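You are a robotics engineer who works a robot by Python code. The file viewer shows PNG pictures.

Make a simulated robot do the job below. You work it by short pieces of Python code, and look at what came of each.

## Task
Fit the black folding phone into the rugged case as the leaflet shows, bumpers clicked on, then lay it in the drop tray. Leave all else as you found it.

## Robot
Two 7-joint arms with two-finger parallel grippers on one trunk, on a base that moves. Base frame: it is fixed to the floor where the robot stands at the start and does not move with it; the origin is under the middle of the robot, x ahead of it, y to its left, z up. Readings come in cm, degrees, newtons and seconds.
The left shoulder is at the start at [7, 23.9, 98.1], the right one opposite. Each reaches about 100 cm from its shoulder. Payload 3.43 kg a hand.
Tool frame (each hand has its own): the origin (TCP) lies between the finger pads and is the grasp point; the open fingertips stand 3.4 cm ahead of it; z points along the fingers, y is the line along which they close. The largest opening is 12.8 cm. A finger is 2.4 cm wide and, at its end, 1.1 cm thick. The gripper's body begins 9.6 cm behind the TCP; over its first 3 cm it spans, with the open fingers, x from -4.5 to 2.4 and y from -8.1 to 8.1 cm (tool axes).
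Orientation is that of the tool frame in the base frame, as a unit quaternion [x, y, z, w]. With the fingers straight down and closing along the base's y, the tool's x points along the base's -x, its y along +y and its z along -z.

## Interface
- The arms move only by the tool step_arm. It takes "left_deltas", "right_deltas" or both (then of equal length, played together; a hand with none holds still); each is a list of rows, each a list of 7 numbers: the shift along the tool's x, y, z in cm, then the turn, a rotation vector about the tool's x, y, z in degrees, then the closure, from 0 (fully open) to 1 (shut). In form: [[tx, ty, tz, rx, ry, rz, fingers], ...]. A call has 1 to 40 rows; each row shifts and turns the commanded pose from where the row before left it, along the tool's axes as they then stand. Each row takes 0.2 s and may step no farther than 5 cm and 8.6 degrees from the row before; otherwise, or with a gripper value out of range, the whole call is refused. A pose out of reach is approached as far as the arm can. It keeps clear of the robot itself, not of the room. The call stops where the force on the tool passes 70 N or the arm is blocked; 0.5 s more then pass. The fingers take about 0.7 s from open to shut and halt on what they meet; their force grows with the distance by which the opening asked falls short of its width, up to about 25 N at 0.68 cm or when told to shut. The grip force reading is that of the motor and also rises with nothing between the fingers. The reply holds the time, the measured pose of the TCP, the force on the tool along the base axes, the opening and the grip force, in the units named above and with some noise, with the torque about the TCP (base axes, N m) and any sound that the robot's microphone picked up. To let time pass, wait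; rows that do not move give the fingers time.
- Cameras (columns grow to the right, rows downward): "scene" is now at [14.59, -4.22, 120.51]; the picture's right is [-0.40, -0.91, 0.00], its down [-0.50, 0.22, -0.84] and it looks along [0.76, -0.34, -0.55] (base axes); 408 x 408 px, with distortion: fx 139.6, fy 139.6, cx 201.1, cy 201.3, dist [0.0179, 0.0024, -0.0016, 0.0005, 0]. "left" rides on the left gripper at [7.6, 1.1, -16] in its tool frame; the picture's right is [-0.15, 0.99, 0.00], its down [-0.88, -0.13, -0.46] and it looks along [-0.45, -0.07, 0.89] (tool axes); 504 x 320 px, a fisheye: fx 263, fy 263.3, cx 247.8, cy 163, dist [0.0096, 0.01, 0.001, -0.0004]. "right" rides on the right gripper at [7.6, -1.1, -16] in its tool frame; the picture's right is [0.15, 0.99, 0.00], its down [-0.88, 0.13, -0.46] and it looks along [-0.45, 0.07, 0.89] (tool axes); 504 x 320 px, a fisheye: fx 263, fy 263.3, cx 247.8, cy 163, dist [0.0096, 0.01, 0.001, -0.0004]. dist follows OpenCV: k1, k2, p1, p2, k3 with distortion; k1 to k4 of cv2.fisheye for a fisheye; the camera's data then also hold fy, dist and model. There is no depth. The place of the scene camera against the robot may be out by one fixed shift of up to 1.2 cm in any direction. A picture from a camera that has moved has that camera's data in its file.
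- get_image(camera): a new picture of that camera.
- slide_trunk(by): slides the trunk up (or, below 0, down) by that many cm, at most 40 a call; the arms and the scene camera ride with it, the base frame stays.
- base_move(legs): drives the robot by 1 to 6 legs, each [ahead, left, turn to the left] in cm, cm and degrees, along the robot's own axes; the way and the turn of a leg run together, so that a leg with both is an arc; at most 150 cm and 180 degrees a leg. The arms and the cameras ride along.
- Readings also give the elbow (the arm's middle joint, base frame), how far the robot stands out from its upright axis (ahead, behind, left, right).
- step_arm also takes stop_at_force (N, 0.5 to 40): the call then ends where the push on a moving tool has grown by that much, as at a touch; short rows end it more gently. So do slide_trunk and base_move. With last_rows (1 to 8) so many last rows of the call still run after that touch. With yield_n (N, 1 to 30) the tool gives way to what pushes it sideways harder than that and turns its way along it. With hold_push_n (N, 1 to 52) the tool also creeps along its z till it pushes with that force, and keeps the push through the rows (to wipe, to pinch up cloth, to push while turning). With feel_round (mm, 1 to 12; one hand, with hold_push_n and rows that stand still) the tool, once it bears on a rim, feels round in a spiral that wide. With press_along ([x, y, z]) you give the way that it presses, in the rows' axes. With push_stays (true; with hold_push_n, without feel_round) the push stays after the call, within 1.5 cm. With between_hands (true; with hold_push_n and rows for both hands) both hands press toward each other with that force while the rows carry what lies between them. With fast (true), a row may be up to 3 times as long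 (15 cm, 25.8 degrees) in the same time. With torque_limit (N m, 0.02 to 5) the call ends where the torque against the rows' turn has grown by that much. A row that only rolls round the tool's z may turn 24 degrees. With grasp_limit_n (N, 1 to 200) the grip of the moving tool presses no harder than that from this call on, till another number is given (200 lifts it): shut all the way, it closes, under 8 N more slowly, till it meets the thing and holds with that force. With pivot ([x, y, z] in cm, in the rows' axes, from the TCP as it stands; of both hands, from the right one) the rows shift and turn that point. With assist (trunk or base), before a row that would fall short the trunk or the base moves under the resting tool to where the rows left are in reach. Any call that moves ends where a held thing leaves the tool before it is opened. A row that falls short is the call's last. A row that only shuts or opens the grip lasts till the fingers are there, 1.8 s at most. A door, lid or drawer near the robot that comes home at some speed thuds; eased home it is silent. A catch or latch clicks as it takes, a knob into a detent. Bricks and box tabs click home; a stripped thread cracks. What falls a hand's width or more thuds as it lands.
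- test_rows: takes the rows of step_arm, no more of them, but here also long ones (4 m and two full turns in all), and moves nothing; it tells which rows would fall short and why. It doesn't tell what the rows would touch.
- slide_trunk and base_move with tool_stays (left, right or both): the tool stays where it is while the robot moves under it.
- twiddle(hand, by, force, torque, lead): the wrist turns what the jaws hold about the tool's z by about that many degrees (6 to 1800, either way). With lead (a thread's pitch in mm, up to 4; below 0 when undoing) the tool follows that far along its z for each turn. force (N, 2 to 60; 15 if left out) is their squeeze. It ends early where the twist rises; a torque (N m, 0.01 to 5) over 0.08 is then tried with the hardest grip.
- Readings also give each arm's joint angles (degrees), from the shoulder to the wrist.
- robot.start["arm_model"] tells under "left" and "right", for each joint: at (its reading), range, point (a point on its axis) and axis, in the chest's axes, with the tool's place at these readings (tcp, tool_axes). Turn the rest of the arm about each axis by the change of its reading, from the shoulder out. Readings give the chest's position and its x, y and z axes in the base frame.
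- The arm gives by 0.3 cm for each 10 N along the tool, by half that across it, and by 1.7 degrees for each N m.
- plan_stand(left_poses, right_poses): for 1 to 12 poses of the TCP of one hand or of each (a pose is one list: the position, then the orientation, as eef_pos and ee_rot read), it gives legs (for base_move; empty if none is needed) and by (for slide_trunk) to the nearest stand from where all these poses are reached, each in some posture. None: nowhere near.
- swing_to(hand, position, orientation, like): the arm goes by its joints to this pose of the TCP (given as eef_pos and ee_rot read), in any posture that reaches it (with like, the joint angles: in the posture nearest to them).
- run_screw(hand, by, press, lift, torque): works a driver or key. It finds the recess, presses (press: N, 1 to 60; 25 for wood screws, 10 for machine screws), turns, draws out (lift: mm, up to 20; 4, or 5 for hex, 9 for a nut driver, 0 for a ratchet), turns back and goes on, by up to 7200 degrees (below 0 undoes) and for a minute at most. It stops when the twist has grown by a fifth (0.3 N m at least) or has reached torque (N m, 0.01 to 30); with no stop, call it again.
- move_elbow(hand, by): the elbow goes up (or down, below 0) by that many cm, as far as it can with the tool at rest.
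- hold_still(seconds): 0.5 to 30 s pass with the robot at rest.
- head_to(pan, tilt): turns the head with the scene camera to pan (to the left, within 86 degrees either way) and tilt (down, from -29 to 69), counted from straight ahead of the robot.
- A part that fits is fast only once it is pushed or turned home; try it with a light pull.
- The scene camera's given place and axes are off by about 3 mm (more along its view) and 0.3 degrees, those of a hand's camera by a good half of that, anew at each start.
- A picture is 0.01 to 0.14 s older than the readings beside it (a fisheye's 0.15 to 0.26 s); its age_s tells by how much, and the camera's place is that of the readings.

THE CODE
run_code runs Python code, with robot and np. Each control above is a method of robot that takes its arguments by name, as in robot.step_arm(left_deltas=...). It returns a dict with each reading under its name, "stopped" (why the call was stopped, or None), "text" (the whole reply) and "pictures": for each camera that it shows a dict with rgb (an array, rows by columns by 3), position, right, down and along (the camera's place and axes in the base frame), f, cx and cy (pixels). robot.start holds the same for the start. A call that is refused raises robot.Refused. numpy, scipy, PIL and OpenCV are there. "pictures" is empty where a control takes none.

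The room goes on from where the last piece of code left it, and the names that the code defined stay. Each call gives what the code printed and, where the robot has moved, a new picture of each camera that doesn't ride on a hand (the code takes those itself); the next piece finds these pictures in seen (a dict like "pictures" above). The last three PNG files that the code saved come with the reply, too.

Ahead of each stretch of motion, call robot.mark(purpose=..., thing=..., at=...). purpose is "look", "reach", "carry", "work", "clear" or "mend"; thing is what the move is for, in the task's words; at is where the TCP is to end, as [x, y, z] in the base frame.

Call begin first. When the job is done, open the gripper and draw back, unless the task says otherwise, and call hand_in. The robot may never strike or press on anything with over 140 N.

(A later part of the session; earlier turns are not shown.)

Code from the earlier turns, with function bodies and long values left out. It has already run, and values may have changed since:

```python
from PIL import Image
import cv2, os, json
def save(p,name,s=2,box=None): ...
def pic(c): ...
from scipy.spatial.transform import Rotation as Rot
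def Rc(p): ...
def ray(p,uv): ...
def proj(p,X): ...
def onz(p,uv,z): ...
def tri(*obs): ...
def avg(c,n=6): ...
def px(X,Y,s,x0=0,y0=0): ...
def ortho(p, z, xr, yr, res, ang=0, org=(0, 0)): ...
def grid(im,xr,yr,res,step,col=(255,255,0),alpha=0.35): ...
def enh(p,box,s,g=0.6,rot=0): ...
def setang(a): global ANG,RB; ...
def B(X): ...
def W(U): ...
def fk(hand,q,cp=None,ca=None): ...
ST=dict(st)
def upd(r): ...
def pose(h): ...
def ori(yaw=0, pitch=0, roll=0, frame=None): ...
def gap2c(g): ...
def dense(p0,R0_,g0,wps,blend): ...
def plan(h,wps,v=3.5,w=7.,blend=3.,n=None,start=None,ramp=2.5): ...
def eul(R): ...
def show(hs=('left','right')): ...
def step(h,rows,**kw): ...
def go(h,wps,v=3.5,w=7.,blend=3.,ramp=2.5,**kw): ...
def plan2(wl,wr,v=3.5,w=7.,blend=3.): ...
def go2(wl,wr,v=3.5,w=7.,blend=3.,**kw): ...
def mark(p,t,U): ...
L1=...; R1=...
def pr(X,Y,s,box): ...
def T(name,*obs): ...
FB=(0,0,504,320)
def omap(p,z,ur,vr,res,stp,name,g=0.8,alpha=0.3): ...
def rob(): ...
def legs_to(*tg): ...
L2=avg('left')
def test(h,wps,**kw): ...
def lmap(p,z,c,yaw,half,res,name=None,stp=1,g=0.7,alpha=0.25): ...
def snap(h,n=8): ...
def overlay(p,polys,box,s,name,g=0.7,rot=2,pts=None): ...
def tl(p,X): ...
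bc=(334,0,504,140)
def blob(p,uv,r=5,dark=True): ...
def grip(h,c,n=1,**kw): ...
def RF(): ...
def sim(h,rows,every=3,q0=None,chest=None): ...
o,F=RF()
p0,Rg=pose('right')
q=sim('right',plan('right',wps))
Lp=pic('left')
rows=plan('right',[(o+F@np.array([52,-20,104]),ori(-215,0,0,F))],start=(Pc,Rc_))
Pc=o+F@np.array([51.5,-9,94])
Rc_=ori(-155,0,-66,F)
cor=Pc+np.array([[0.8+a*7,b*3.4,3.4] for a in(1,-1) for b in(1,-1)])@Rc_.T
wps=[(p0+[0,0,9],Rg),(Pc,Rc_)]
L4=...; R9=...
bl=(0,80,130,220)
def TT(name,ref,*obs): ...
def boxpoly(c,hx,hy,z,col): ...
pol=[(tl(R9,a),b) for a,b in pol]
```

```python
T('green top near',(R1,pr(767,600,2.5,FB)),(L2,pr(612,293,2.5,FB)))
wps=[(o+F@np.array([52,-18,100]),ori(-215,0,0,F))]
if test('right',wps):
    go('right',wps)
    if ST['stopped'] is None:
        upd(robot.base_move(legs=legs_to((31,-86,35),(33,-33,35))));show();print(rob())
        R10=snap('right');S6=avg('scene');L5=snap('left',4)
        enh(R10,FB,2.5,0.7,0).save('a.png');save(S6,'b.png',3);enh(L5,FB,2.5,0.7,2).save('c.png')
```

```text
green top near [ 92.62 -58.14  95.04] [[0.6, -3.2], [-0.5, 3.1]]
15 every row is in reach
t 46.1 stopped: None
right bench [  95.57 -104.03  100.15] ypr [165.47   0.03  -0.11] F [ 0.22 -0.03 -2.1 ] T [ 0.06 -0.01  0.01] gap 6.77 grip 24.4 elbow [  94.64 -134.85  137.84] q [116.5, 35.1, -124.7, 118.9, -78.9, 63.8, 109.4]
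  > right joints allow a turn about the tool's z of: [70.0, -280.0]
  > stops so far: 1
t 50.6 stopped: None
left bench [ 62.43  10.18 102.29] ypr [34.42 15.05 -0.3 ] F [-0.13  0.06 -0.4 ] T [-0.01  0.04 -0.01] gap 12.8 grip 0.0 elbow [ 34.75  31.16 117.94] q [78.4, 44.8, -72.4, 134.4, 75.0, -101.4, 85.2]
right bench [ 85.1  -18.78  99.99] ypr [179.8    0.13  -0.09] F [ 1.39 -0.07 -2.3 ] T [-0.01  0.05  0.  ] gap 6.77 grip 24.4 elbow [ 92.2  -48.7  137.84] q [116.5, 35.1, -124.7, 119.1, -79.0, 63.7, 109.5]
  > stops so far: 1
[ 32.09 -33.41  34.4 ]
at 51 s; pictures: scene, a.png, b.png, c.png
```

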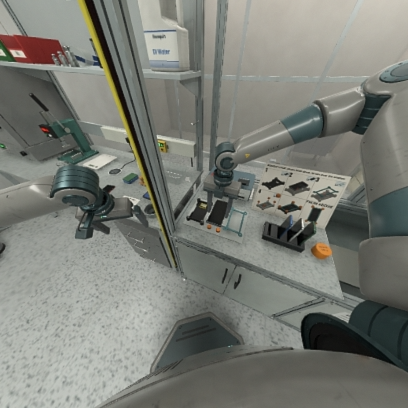

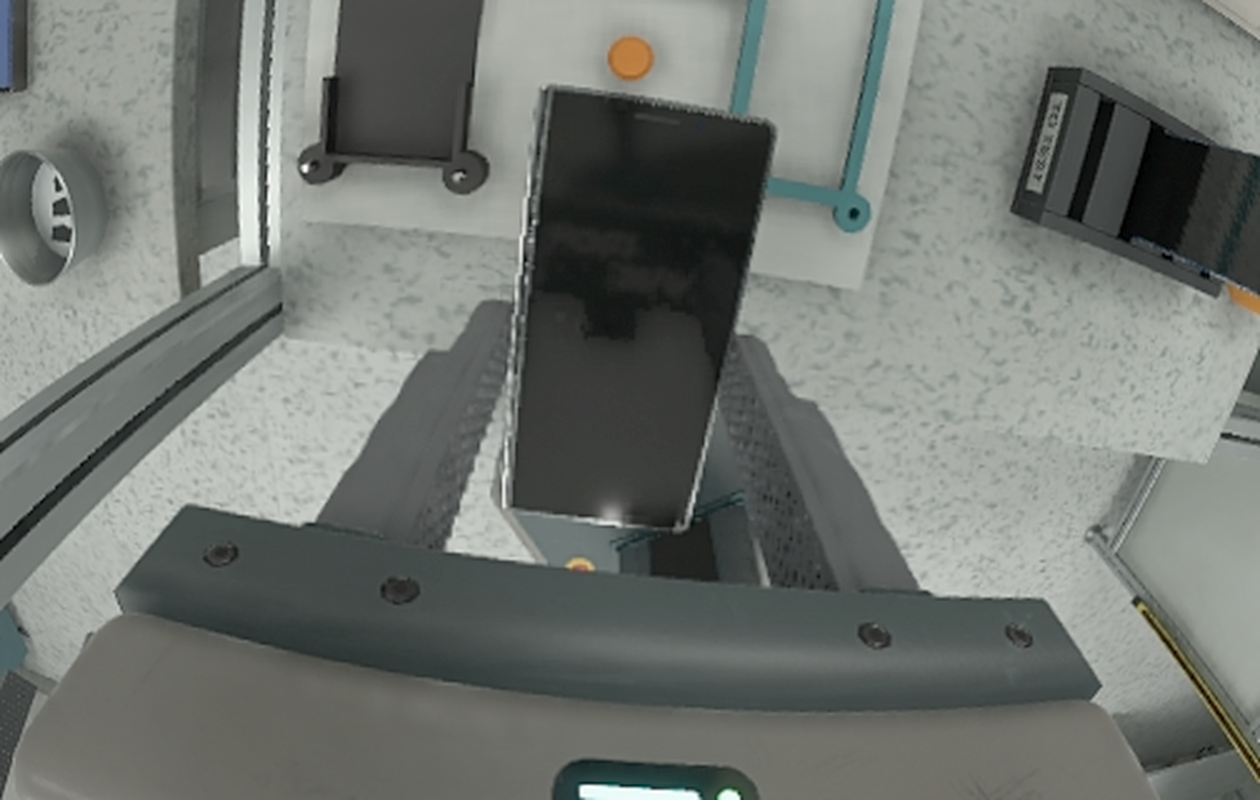

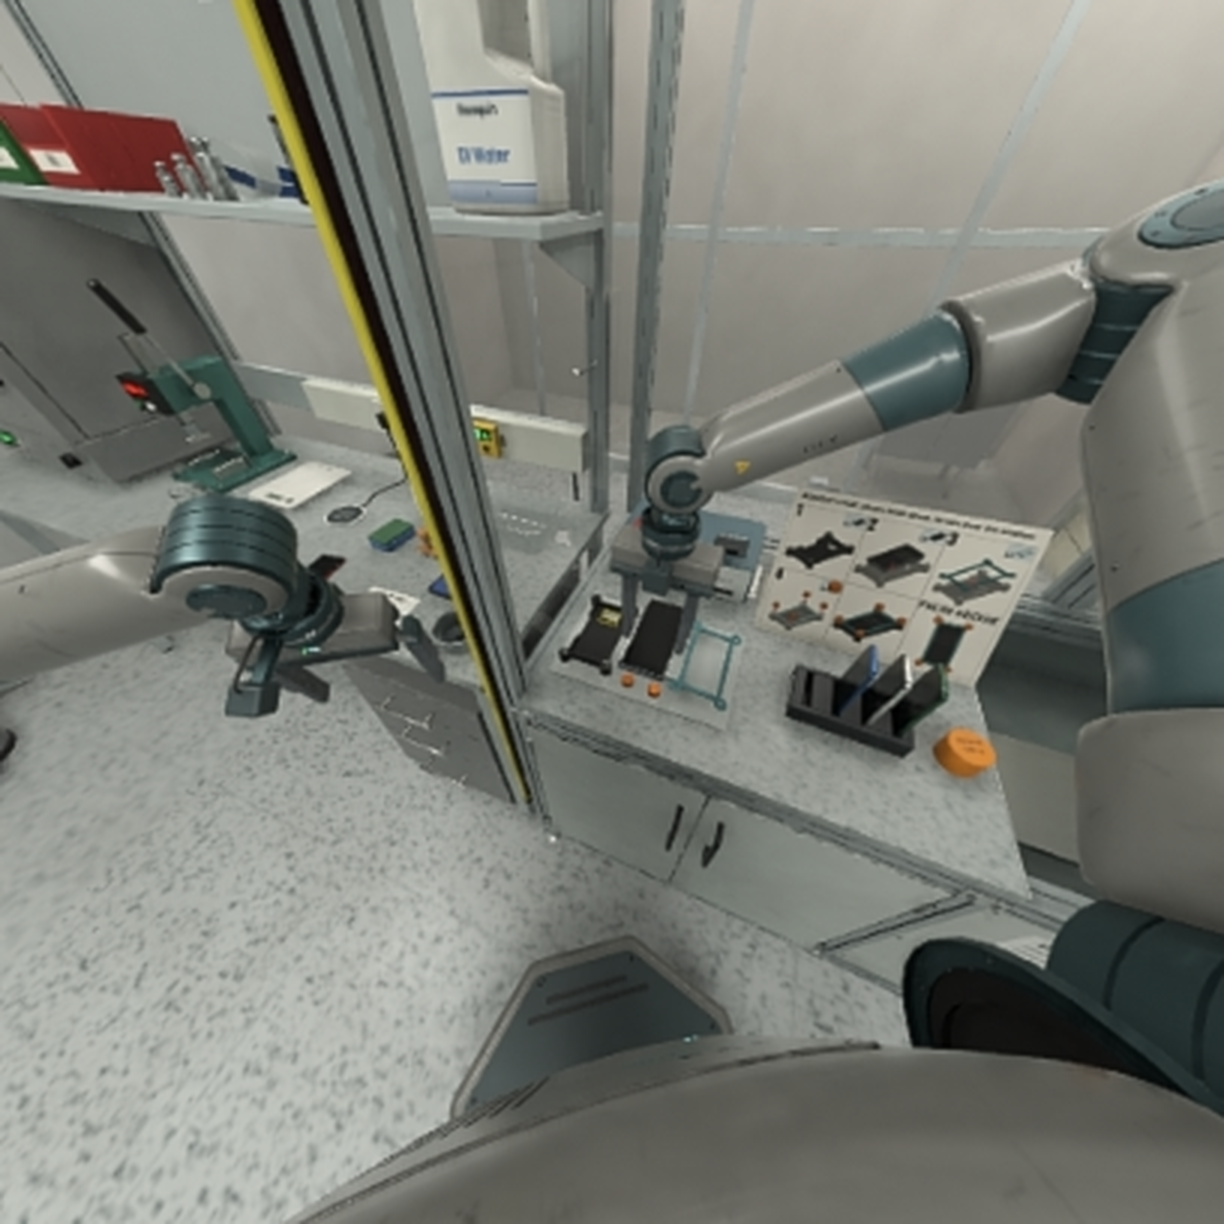

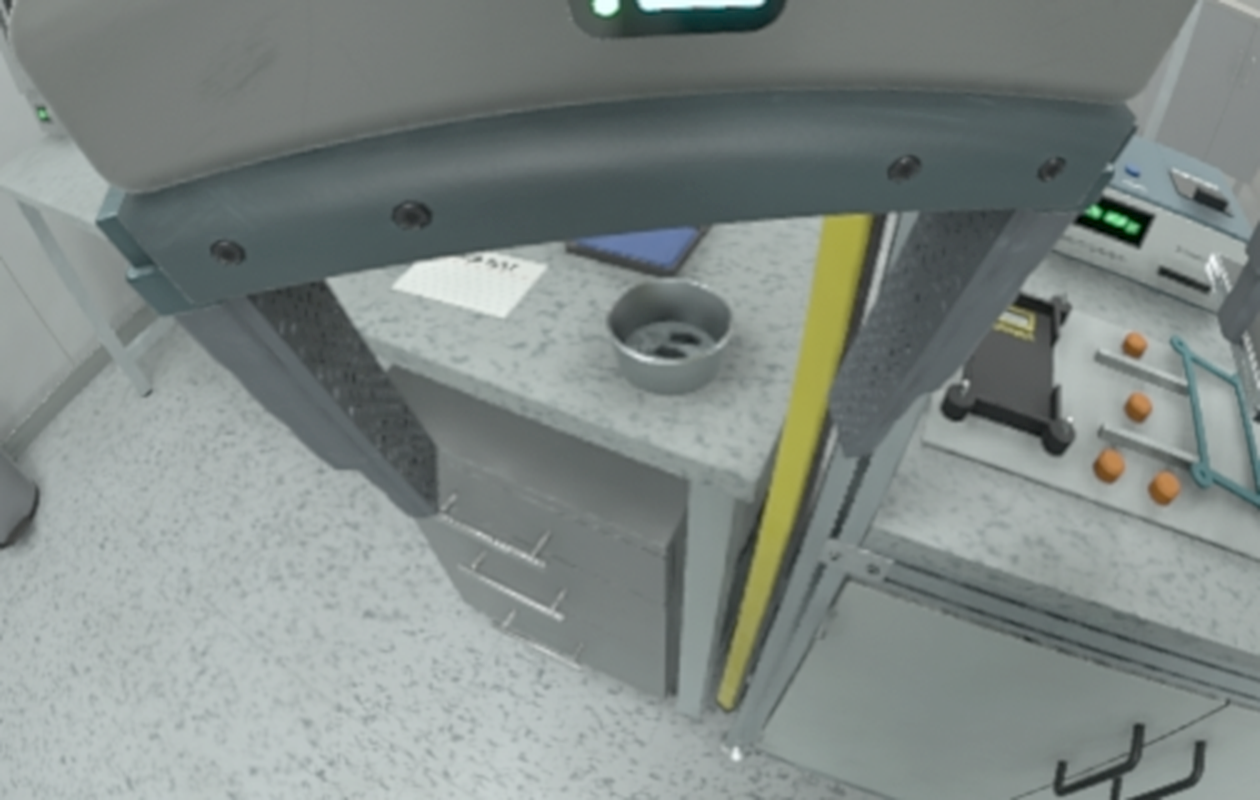

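```python
for q in [(272,20),(268,150),(266,262),(283,275),(283,335),(243,266)]:
    print(q,B(onz(R10,px(*q,2.5),80.)),B(onz(R10,px(*q,2.5),78.)))
def intool(p,uv,ax,val):
    o=p['Rt'].T@(p['position']-p['tcp']);d=p['Rt'].T@ray(p,uv);return o+d*(val-o[ax])/d[ax]
for q in [(116,595),(185,505),(1100,685),(1045,600),(125,615),(14,760),(1095,705),(1160,798)]:
    print(q,intool(R10,px(*q,2.5),0,2.4),intool(R10,px(*q,2.5),0,2.0))
T('pin nl',(R10,px(310,167,2.5)),(L5,pr(958,388,2.5,FB)))
T('pin nr',(R10,px(462,177,2.5)),(L5,pr(1069,420,2.5,FB)),(L1,pr(478,514,2.5,FB)),(R1,pr(50,607,2.5,FB)))
pol=[boxpoly((-1.05,0),3.45,8.1,-9.6,(255,0,0)),boxpoly((-1.05,0),3.45,8.1,-14,(0,255,0))]
overlay(S6,[(tl(R10,a),b) for a,b in pol],(185,130,265,230),10,'a.png',0.8,0)
omap(R10,80,(70,100),(-36,14),0.04,2,'b.png')
```

```text
(272, 20) [95.96  2.83 80.  ] [96.13  3.97 78.  ]
(268, 150) [88.27  2.7  80.  ] [88.01  3.84 78.  ]
(266, 262) [81.31  2.96 80.  ] [80.67  4.11 78.  ]
(283, 275) [80.56  1.76 80.  ] [79.88  2.84 78.  ]
(283, 335) [76.53  1.99 80.  ] [75.62  3.09 78.  ]
(243, 266) [80.93  4.7  80.  ] [80.27  5.95 78.  ]
(116, 595) [  2.4   -6.16 -11.88] [  2.    -6.54 -11.56]
(185, 505) [  2.4   -6.23 -10.07] [ 2.   -6.61 -9.62]
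(1100, 685) [  2.4    6.1  -11.75] [  2.     6.64 -11.43]
(1045, 600) [  2.4   6.1 -10. ] [ 2.    6.64 -9.55]
(125, 615) [  2.4   -5.86 -12.11] [  2.    -6.22 -11.82]
(14, 760) [  2.4   -5.97 -14.23] [  2.    -6.33 -14.09]
(1095, 705) [  2.4    5.78 -12.08] [  2.     6.3  -11.78]
(1160, 798) [  2.4    5.98 -13.62] [  2.     6.52 -13.44]
pin nl [87.8  -1.67 83.05] [[0.1, 0.0], [0.0, 0.1]]
pin nr [ 88.01 -10.25  83.69] [[-0.3, -0.8], [0.1, 1.1], [-1.2, 0.5], [0.9, -1.4]]
at 51 s; pictures: a.png, b.png
```

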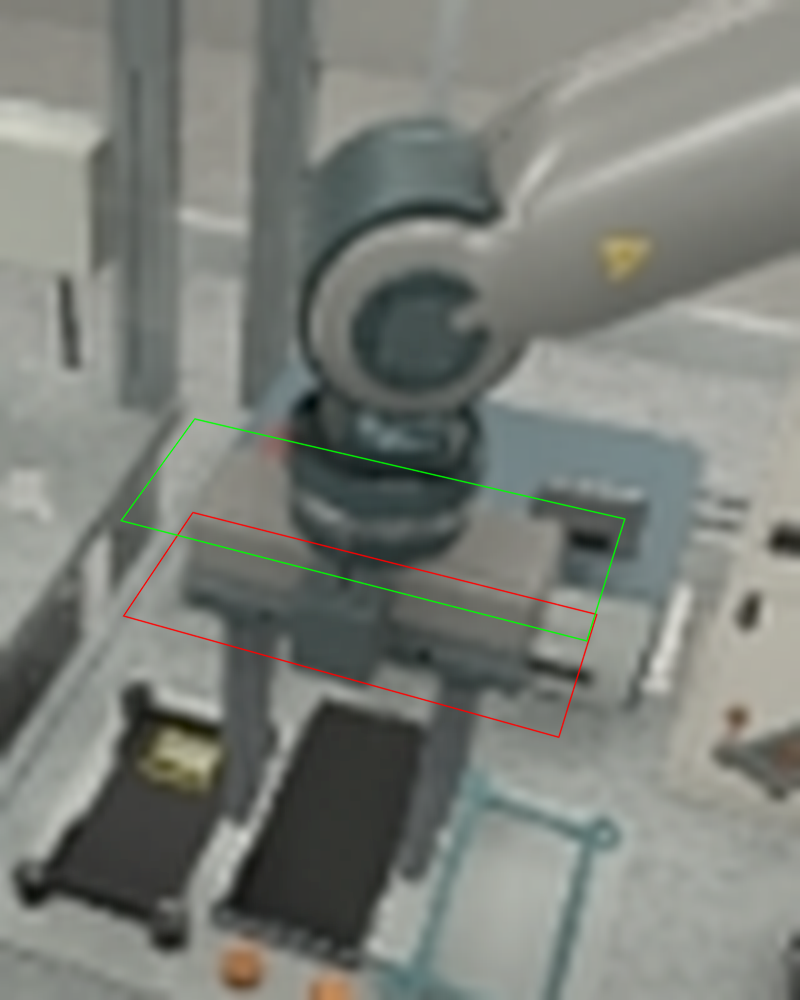

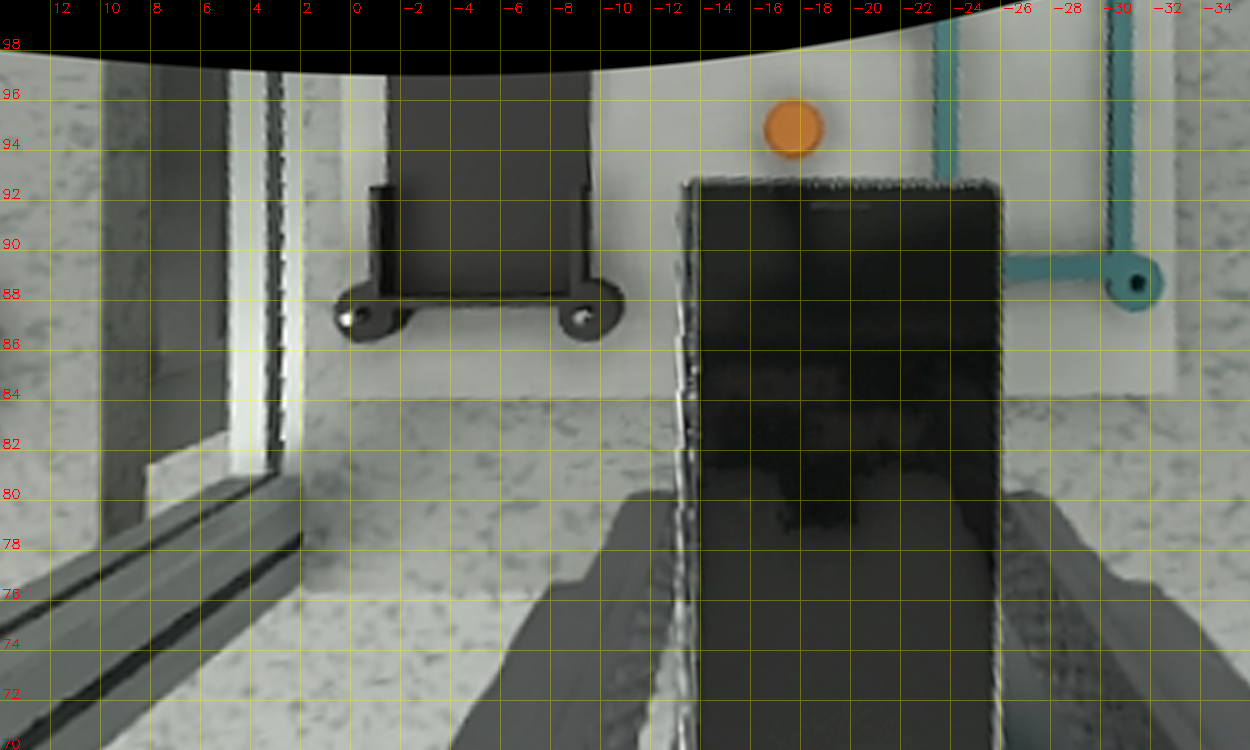

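```python
go('right',[(W([95,-13.3,91.5]),ori(-180))])
R11=snap('right',10)
enh(R11,FB,2.5,0.6,0).save('a.png');enh(R11,(100,0,260,180),6,0.5,0).save('b.png')
```

```text
t 52.4 stopped: None
right bench [ 94.98 -13.15  91.64] ypr [179.8    0.11   0.02] F [-0.66  0.41 -2.9 ] T [ 0.01  0.   -0.01] gap 6.77 grip 24.1 elbow [ 93.4  -43.58 131.2 ] q [104.4, 29.7, -125.4, 95.6, -78.9, 61.1, 93.8]
  > right joints allow a turn about the tool's z of: [80.0, -260.0]
  > stops so far: 1
at 52 s; pictures: scene, a.png, b.png
```

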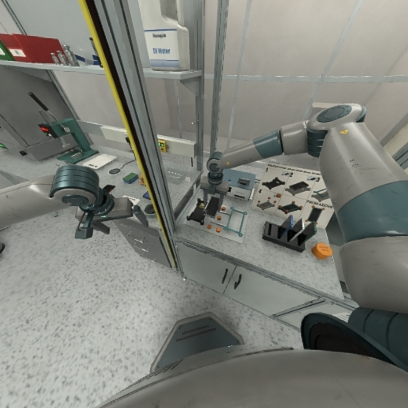

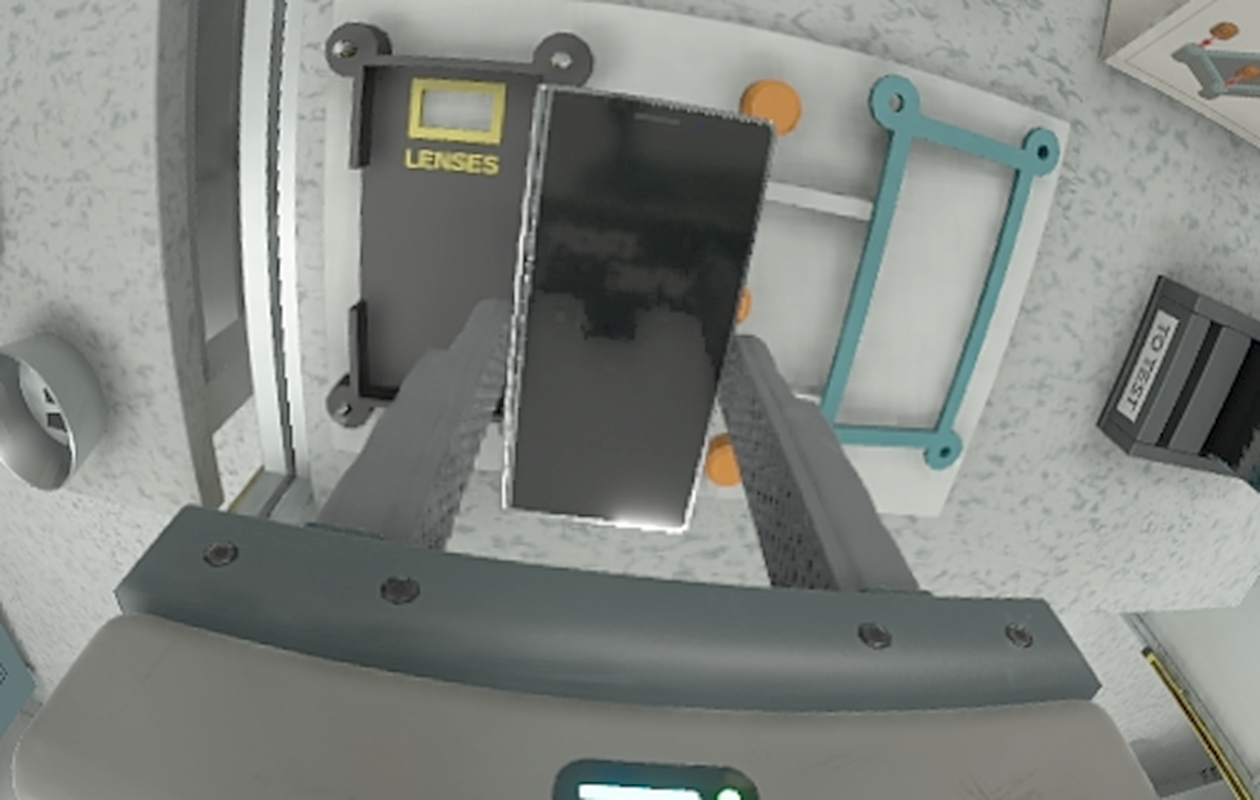

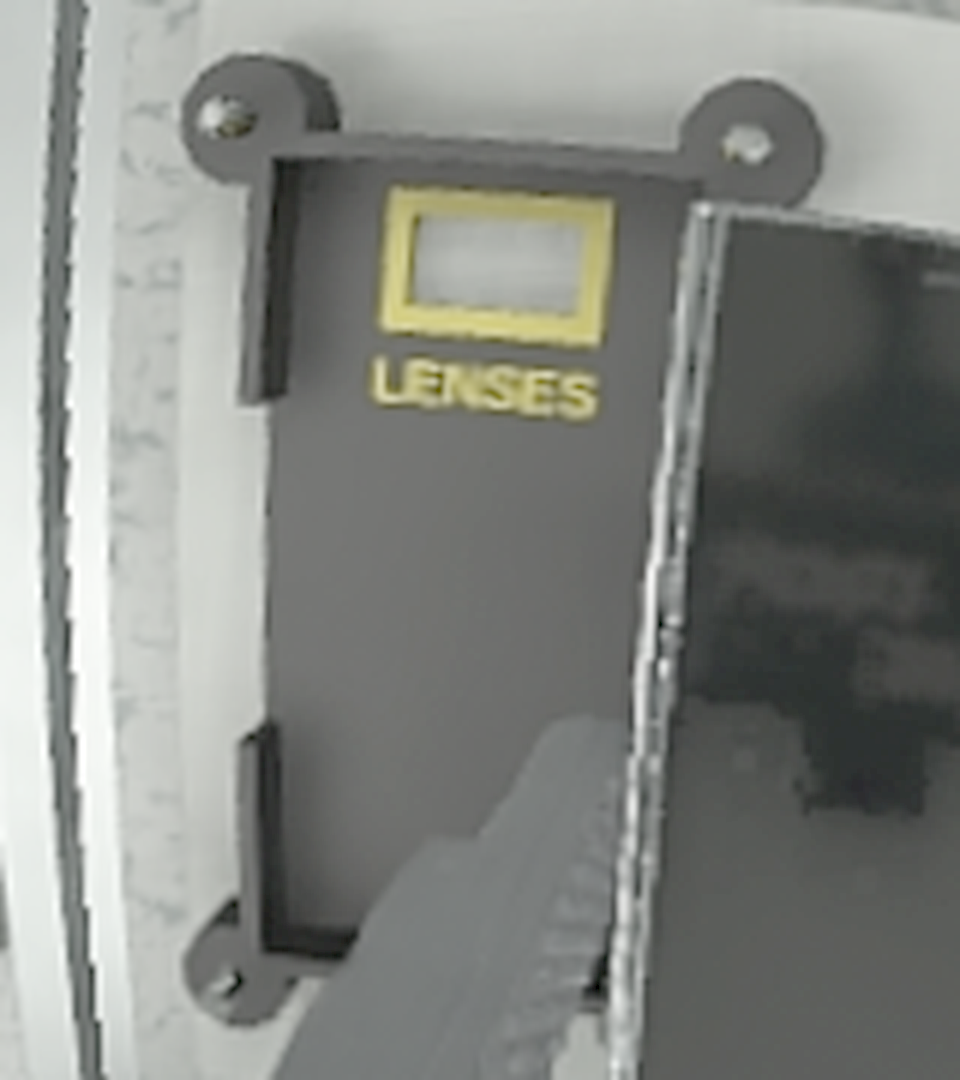

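```python
from scipy.optimize import least_squares
from scipy.ndimage import map_coordinates,gaussian_filter
def p11(X,Y): return px(X,Y,6,100,0)
def p1(X,Y): return pr(X,Y,7,bc)
lb=(160,70,380,210)
def l1(X,Y): return pr(X,Y,6,lb)
OBS={
 'ear_bl':[('R11',px(895,102,2.5)),('R1',p1(814,238)),('L1',l1(818,95))],
 'ear_br':[('R11',px(1043,152,2.5)),('R1',p1(1060,332)),('L1',l1(1064,98))],
 'ear_fr':[('R11',px(944,452,2.5)),('R1',p1(793,745)),('L1',l1(1215,479)),('R10',px(853,213,2.5))],
 'mat_fr':[('R11',px(941,516,2.5)),('R1',p1(779,940)),('L1',l1(1320,622)),('R10',px(861,289,2.5))],
 'mat_br':[('R11',px(1070,121,2.5)),('R1',p1(1137,316))],
 'mat_fl':[('L1',l1(58,793)),('R10',px(305,221,2.5)),('L5',pr(921,440,2.5,FB))],
 'notch_ln':[('R11',p11(238,738)),('R1',p1(104,302)),('R10',px(324,76,2.5))],
 'notch_lf':[('R11',p11(240,404)),('R1',p1(229,192))],
 'win_bl':[('R11',p11(388,185)),('R1',p1(346,174)),('L1',l1(238,246))],
 'win_fl':[('R11',p11(381,331)),('R1',p1(301,217)),('L1',l1(229,307))],
 'win_fr':[('R11',p11(602,347)),('R1',p1(385,246)),('L1',l1(355,293))],
 'pin_bl':[('R11',p11(215,118)),('R1',p1(305,84))],
 'pin_br':[('R11',p11(743,145)),('R1',p1(477,148)),('L1',l1(414,150))],
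 'pin_fl':[('R11',p11(213,992)),('R10',px(307,168,2.5)),('L5',pr(958,386,2.5,FB))],
 'pin_fr':[('R10',px(459,178,2.5)),('L5',pr(1069,420,2.5,FB)),('L1',l1(400,572)),('R1',p1(142,444))],
}
PICS=dict(R1=R1,R10=R10,R11=R11,L1=L1,L5=L5)
def adj(p,c,n=None):
    q=dict(p);M=Rc(p);q['position']=p['position']+M@c[:3];M=M@Rot.from_rotvec(np.radians(c[3:6])).as_matrix()
    if n is not None:
        q['position']=q['position']+n[:3];M=Rot.from_rotvec(np.radians(n[3:6])).as_matrix()@M
    q['right'],q['down'],q['along']=M.T;return q
def bundle(OBS,PICS):
    names=list(OBS);pn=list(PICS);X0=np.array([tri(*[(PICS[k],uv) for k,uv in OBS[n]])[0] for n in names])
    def res(x):
        cr,cl=x[:6],x[6:12];N=x[12:12+6*len(pn)].reshape(-1,6);X=x[12+6*len(pn):].reshape(-1,3)
        Q={k:adj(PICS[k],cr if k[0]=='R' else cl,N[i]) for i,k in enumerate(pn)}
        r=[(proj(Q[k],X[j])-uv)/0.4 for j,n in enumerate(names) for k,uv in OBS[n]]
        s=np.array([.15,.15,.25,.17,.17,.17]);s2=np.array([.08,.08,.08,.12,.12,.12])
        return np.r_[np.ravel(r),cr/s,cl/s,(N/s2).ravel()]
    so=least_squares(res,np.r_[np.zeros(12+6*len(pn)),X0.ravel()],loss='soft_l1');x=so.x
    sd=np.sqrt(np.diag(np.linalg.inv(so.jac.T@so.jac)))
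    print('cost',so.cost,'right',x[:6],sd[:6],'left',x[6:12]);print(x[12:12+6*len(pn)].reshape(-1,6))
    X=x[12+6*len(pn):].reshape(-1,3)
    for n,v in zip(names,X): print(n,B(v))
    return x[:6],x[6:12],{n:B(v) for n,v in zip(names,X)}
CR,CL,LM=bundle(OBS,PICS)
```

```text
cost 15.859414486381915 right [ 0.06 -0.03 -0.19  0.01 -0.04  0.05] [0.11 0.13 0.16 0.14 0.13 0.13] left [ 0.01  0.02  0.13 -0.05  0.12 -0.24]
[[-0.01  0.01  0.   -0.01  0.01  0.09]
 [ 0.08  0.03 -0.01  0.04 -0.09 -0.04]
 [-0.07 -0.05  0.01  0.    0.07 -0.08]
 [-0.01 -0.02 -0.   -0.04  0.    0.04]
 [ 0.01  0.03 -0.    0.03 -0.01  0.05]]
ear_bl [104.72 -22.74  82.32]
ear_br [104.73 -31.03  81.07]
ear_fr [ 89.08 -30.99  81.12]
mat_fr [ 84.66 -32.85  80.42]
mat_br [106.66 -32.58  80.5 ]
mat_fl [84.42  0.07 80.45]
notch_ln [92.89 -1.71 82.18]
notch_lf [98.93 -1.71 82.27]
win_bl [102.7   -3.68  81.04]
win_fl [100.17  -3.72  80.97]
win_fr [100.21  -7.65  80.85]
pin_bl [103.7   -1.47  83.5 ]
pin_br [103.79  -9.8   83.02]
pin_fl [88.05 -1.36 83.08]
pin_fr [ 88.09 -10.02  83.59]
at 52 s; pictures: none, as the robot has not moved
```

```python
def snap(h,n=8):
    p=avg(h,n);p['tcp'],p['Rt']=pose(h);p['gap']=ST[h+'_finger_gap'];p['rob']=rob();q=adj(p,CR if h=='right' else CL);q['raw']=p;return q
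R11c=adj(R11,CR);R10c=adj(R10,CR)
a=lmap(R11c,82.25,(95.9,-5.7),0,(10,6),0.018,None,1,0.5);b=lmap(R10c,82.25,(95.9,-5.7),0,(10,6),0.018,None,1,0.5)
Image.fromarray(np.hstack([a,b])).save('a.png')
def tmap(p,z,c,half,res,stp=1,g=0.6):
    # picture of the plane z in tool axes; up = +x tool, left = -y tool
    xs=np.arange(half[0],-half[0],-res)+c[0];ys=-np.arange(half[1],-half[1],-res)+c[1]
    X,Y=np.meshgrid(xs,ys,indexing='ij');Wp=tl(p,np.stack([X,Y,np.full_like(X,z)],-1).reshape(-1,3))
    uv=proj(p,Wp).reshape(X.shape+(2,)).astype(np.float32);im=cv2.remap(p['rgb'],uv[...,0],uv[...,1],cv2.INTER_CUBIC);im=(255*(im/255.)**g).astype(np.uint8)
    return grid(im,(-half[0],half[0]),(-half[1],half[1]),res,stp,alpha=0.25) if stp else im
Image.fromarray(tmap(R11c,2.4,(0.7,0),(8,6),0.015)).save('b.png')
```

```text
at 52 s; pictures: a.png, b.png
```

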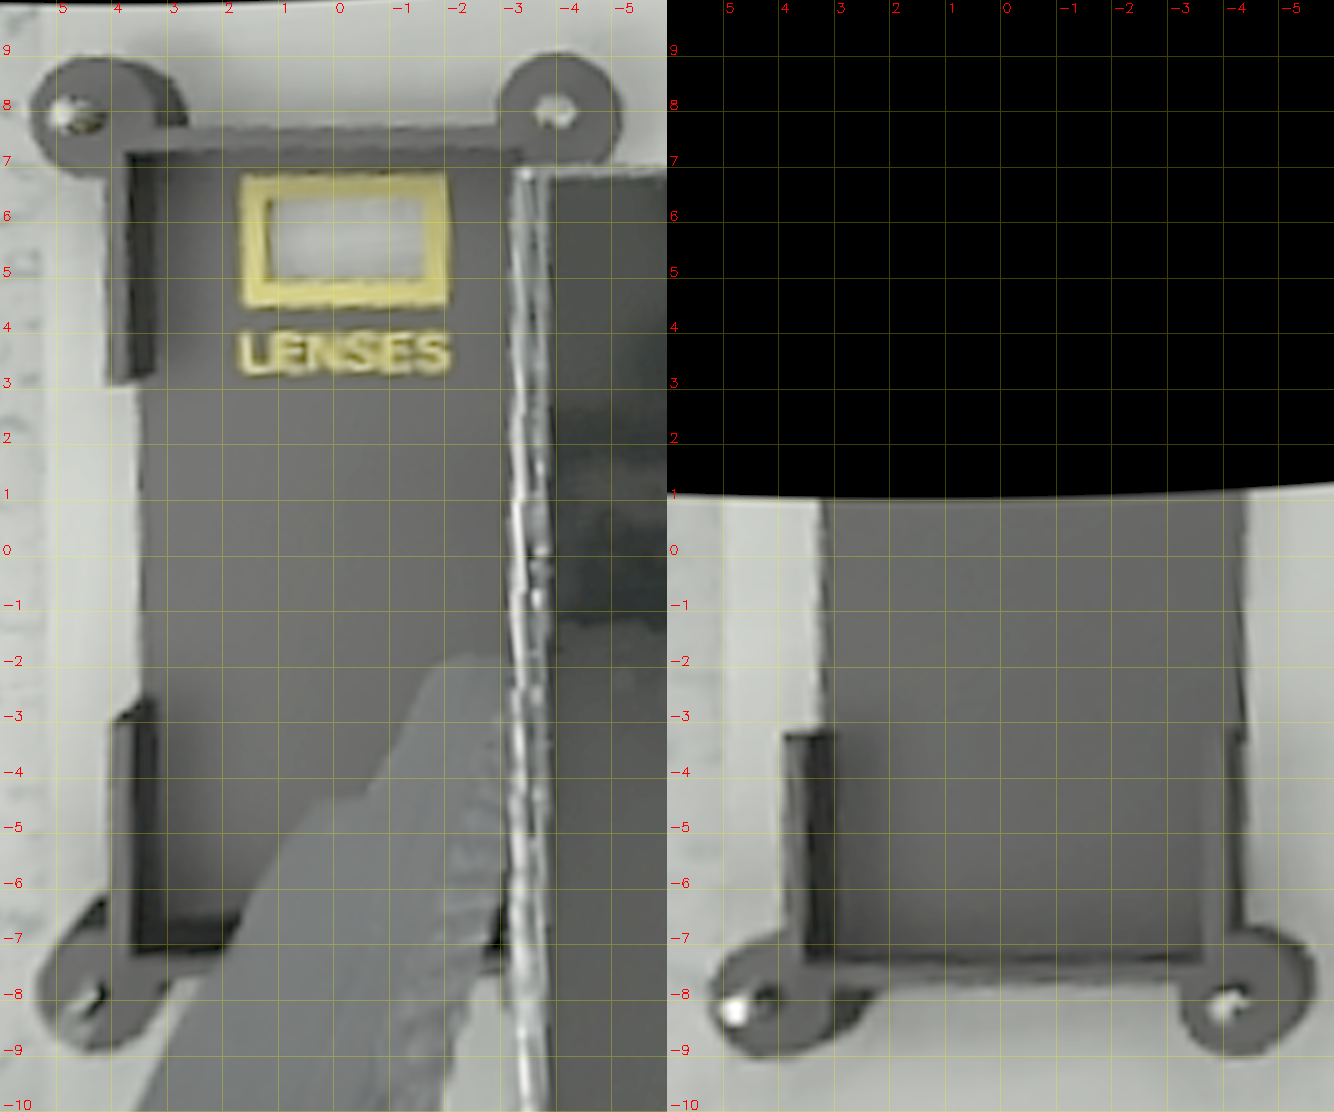

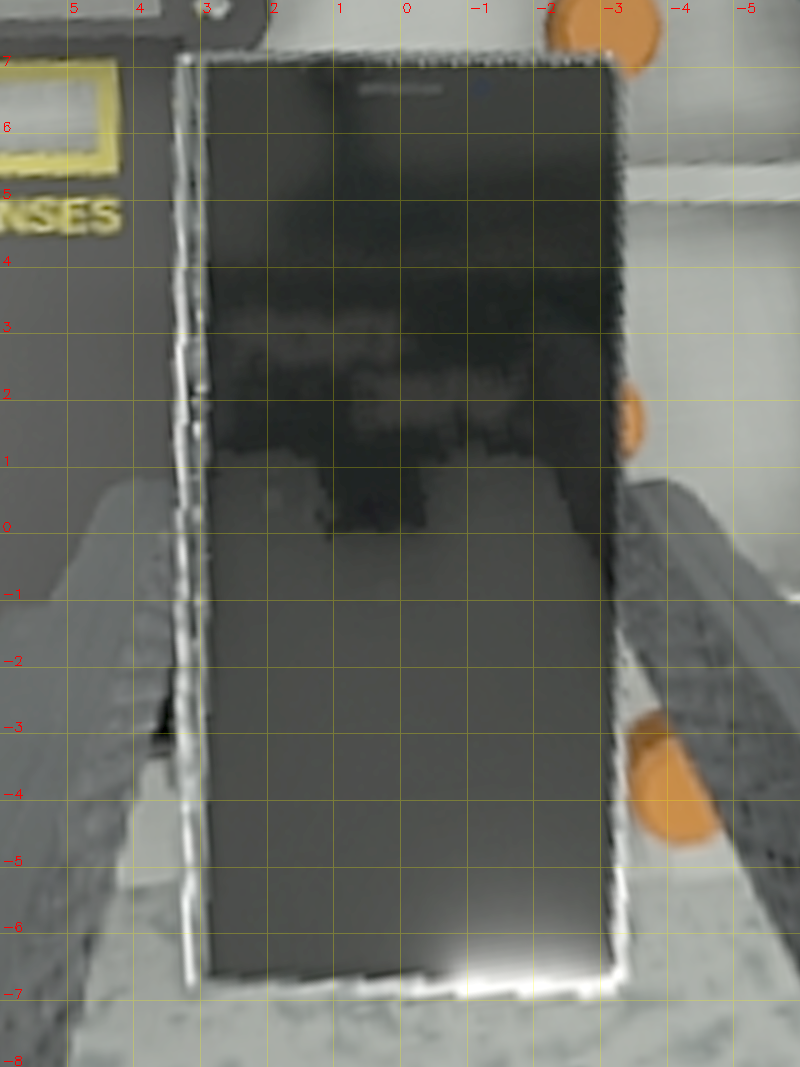

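```python
go('right',[(W([95.05,-5.62,89]),ori(-180.1)),(W([95.05,-5.62,86.7]),ori(-180.1))],v=2,blend=1.2,ramp=2)
R12=snap('right',10);L6=snap('left')
def casemap(p,zrim,zheld,name='a.png',c=(0.85,0)):
    zt=p['tcp'][2]-zrim
    Image.fromarray(np.hstack([tmap(p,zt,c,(10,6),0.018,1,0.5),tmap(p,zheld,c,(10,6),0.018,1,0.5)])).save(name)
casemap(R12,82.25,2.4);enh(L6,(0,100,160,260),6,0.6,2).save('b.png')
```

```text
t 54.3 stopped: None
right bench [94.74 -5.67 86.76] ypr [-179.96   -0.08   -0.24] F [-0.47  0.16 -2.2 ] T [-0.02  0.    0.01] gap 6.77 grip 24.7 elbow [ 91.98 -35.86 126.61] q [96.9, 19.7, -123.3, 82.0, -78.2, 60.3, 92.0]
  > right joints allow a turn about the tool's z of: [90.0, -260.0]
  > stops so far: 1
at 54 s; pictures: scene, a.png, b.png
```

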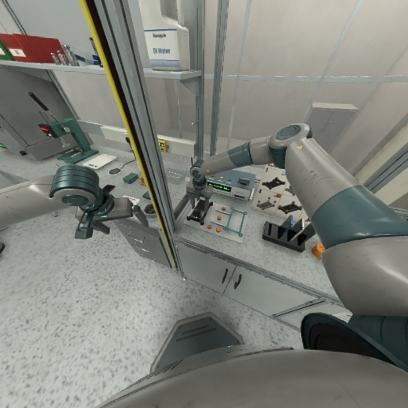

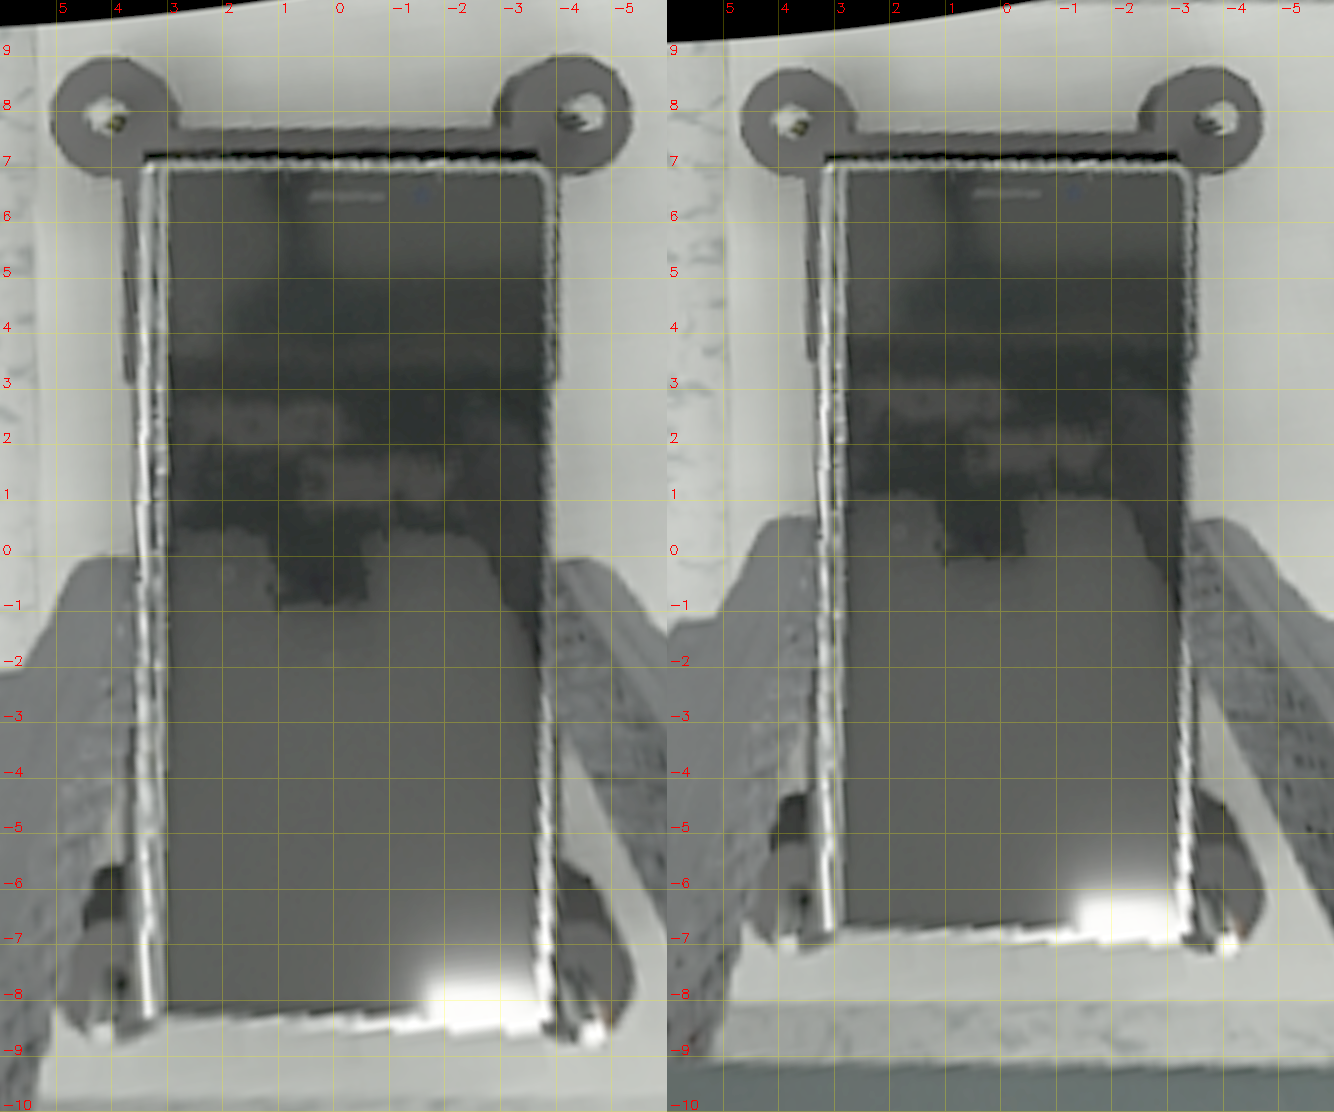

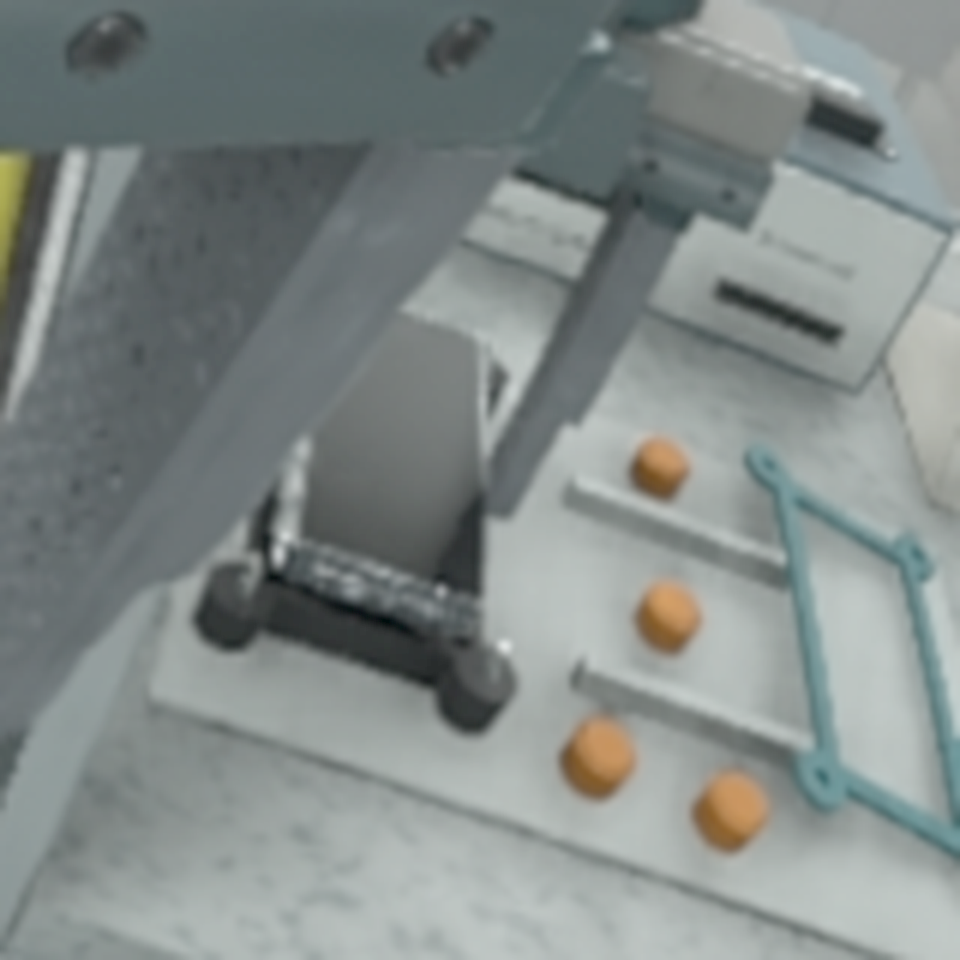

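```python
rows=[[0.02,0.15,0.2,0,0,0,1]]+[[0,0,0.3,0,0,0,1]]*5+[[0,0,0.15,0,0,0,1]]*6
step('right',rows,stop_at_force=4)
R13=snap('right',10);L7=snap('left')
casemap(R13,82.25,2.4);enh(L7,(0,100,160,260),6,0.6,2).save('b.png')
```

```text
t 56.5 stopped: stopped in row 8 (right hand): the force on the tool changed by as much as was asked; the commanded pose now lies on the row's line, as far along as the tool got
right bench [94.95 -5.73 85.09] ypr [179.8   -0.08  -0.24] F [-0.98  0.42 -1.5 ] T [ 0.02  0.05 -0.02] gap 6.77 grip 24.8 elbow [ 91.88 -35.64 125.48] q [95.4, 19.5, -123.5, 81.0, -79.0, 59.4, 91.7]
  > right joints allow a turn about the tool's z of: [90.0, -260.0]
  > stops so far: 1
  > stopped in row 8 (right hand): the force on the tool changed by as much as was asked; the commanded pose now lies on the row's line, as far along as the tool got
at 56 s; pictures: scene, a.png, b.png
```

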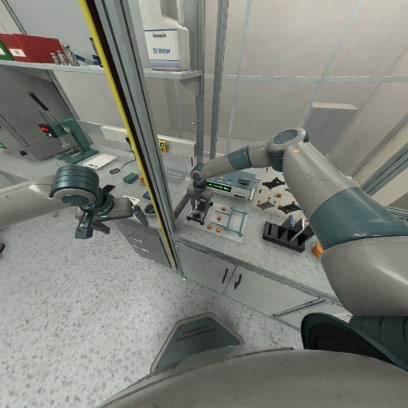

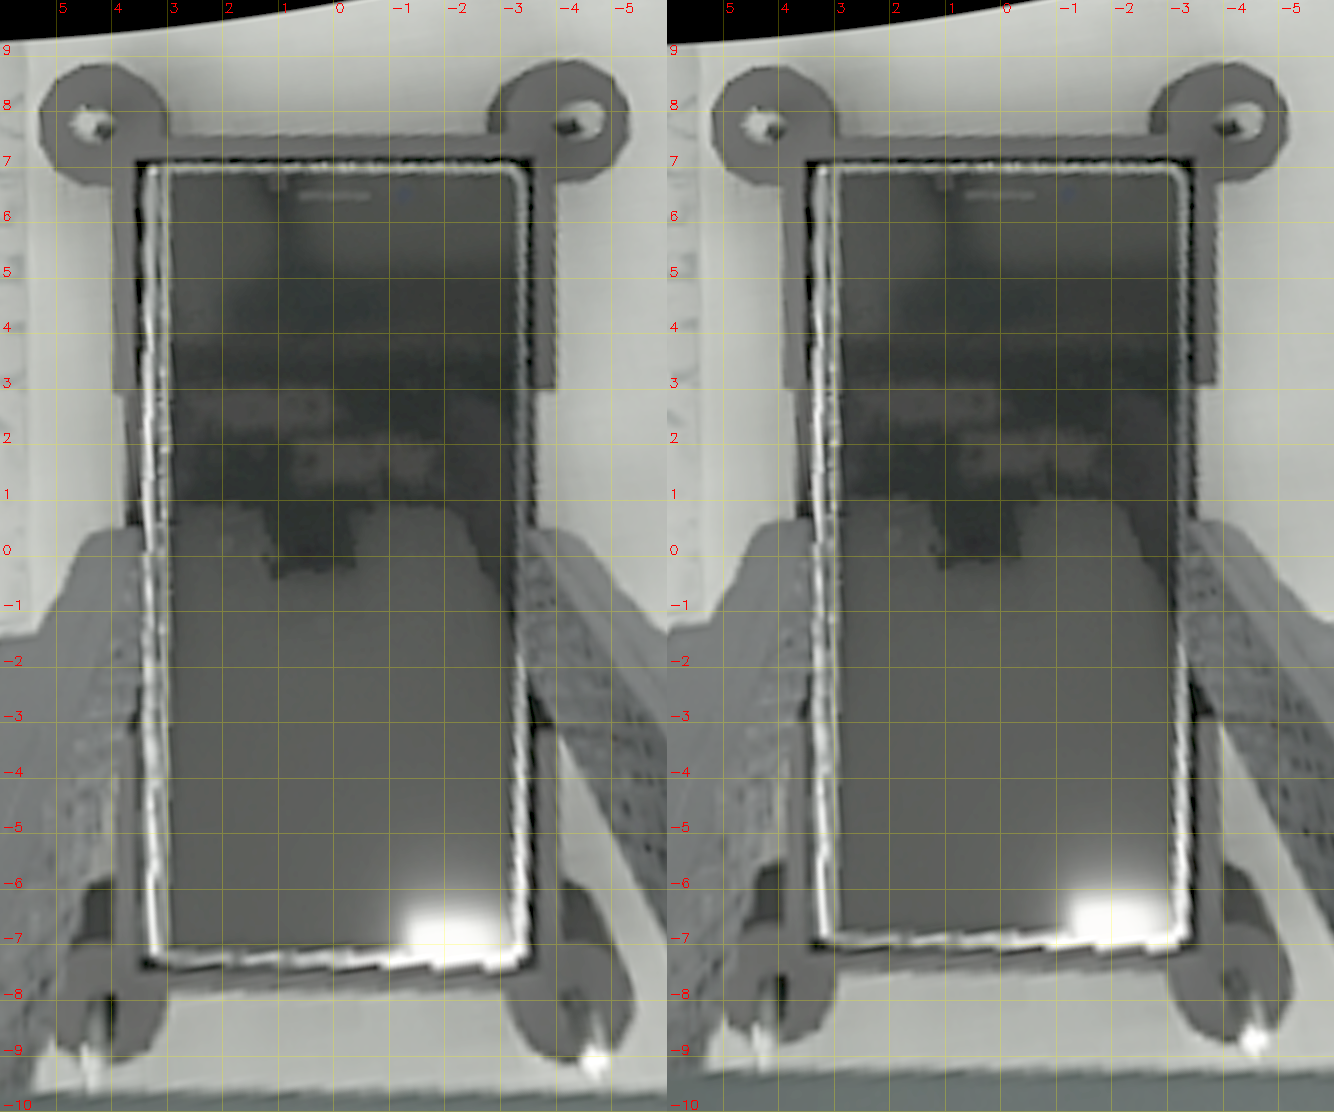

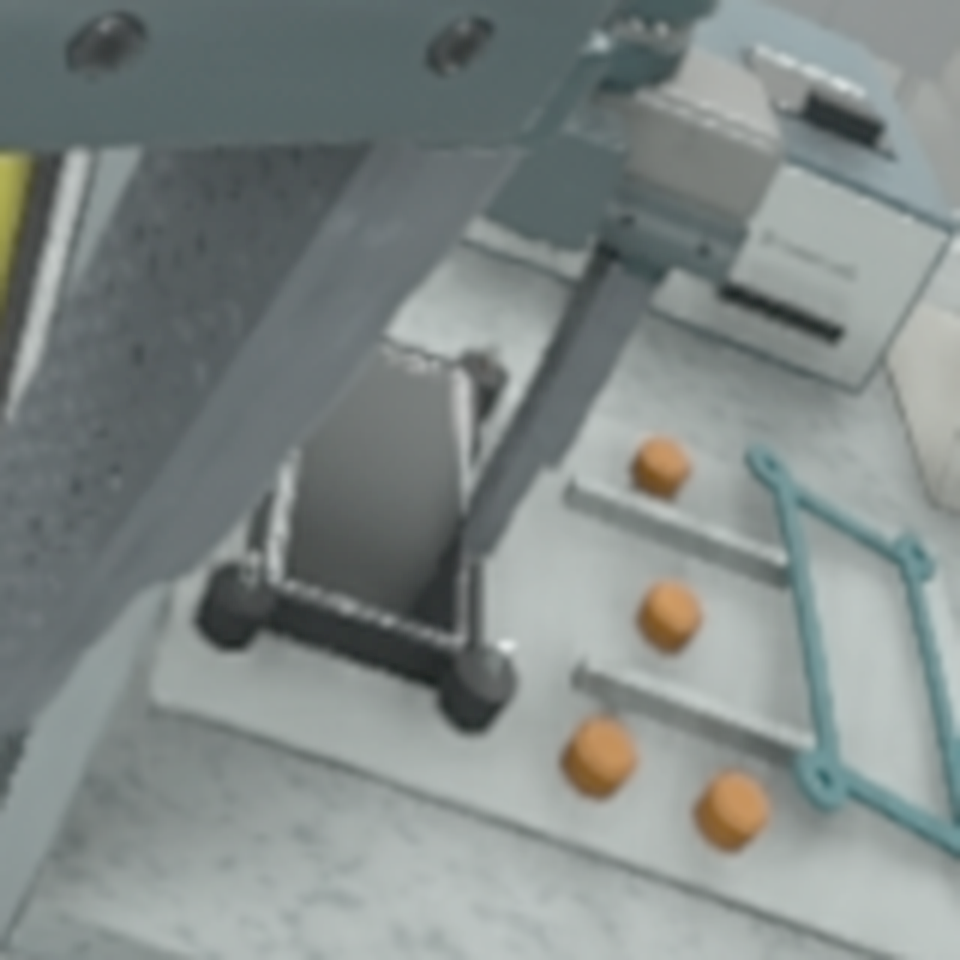

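```python
mark('clear','black folding phone',[95,-5.7,89])
grip('right',gap2c(9.2))
Rf=ori(-180,0,-8.5)
mark('reach','frame of the rugged case',[96.05,-27.3,84.7])
p0,R0_=pose('right')
go('right',[(p0+[0,0,4.5],R0_),(W([96.05,-28.0,89.3]),Rf),(W([96.05,-27.59,86.44]),Rf)],v=3,blend=[2.2,1.4])
R14=snap('right',10);L8=snap('left')
enh(R14,FB,2.5,0.6,0).save('a.png');Image.fromarray(tmap(R14,4.8,(0.85,0),(10,7),0.018,1,0.6)).save('b.png');enh(L8,(0,100,160,260),6,0.6,2).save('c.png')
```

```text
t 57.0 stopped: None
right bench [94.96 -5.76 85.12] ypr [179.8   -0.08  -0.24] F [-0.58 -1.14 -0.1 ] T [ 0.02 -0.02  0.02] gap 9.18 grip 0.1 elbow [ 91.88 -35.64 125.48] q [95.3, 19.5, -123.5, 80.9, -78.9, 59.4, 91.6]
  > left_mean force: [-0.02, -0.04, 0.02]
  > right_mean force: [-0.05, 0.01, -0.72]
  > right joints allow a turn about the tool's z of: [90.0, -260.0]
  > stops so far: 1
t 60.0 stopped: None
right bench [ 96.34 -27.66  86.39] ypr [-179.77   -0.17   -8.5 ] F [0.1  0.35 0.5 ] T [ 0.02 -0.02  0.02] gap 9.18 grip 0.0 elbow [ 92.45 -61.47 125.23] q [97.6, 54.5, -122.5, 109.9, -95.4, 55.2, 89.7]
  > right joints allow a turn about the tool's z of: [80.0, -260.0]
  > stops so far: 1
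at 60 s; pictures: scene, a.png, b.png, c.png
```

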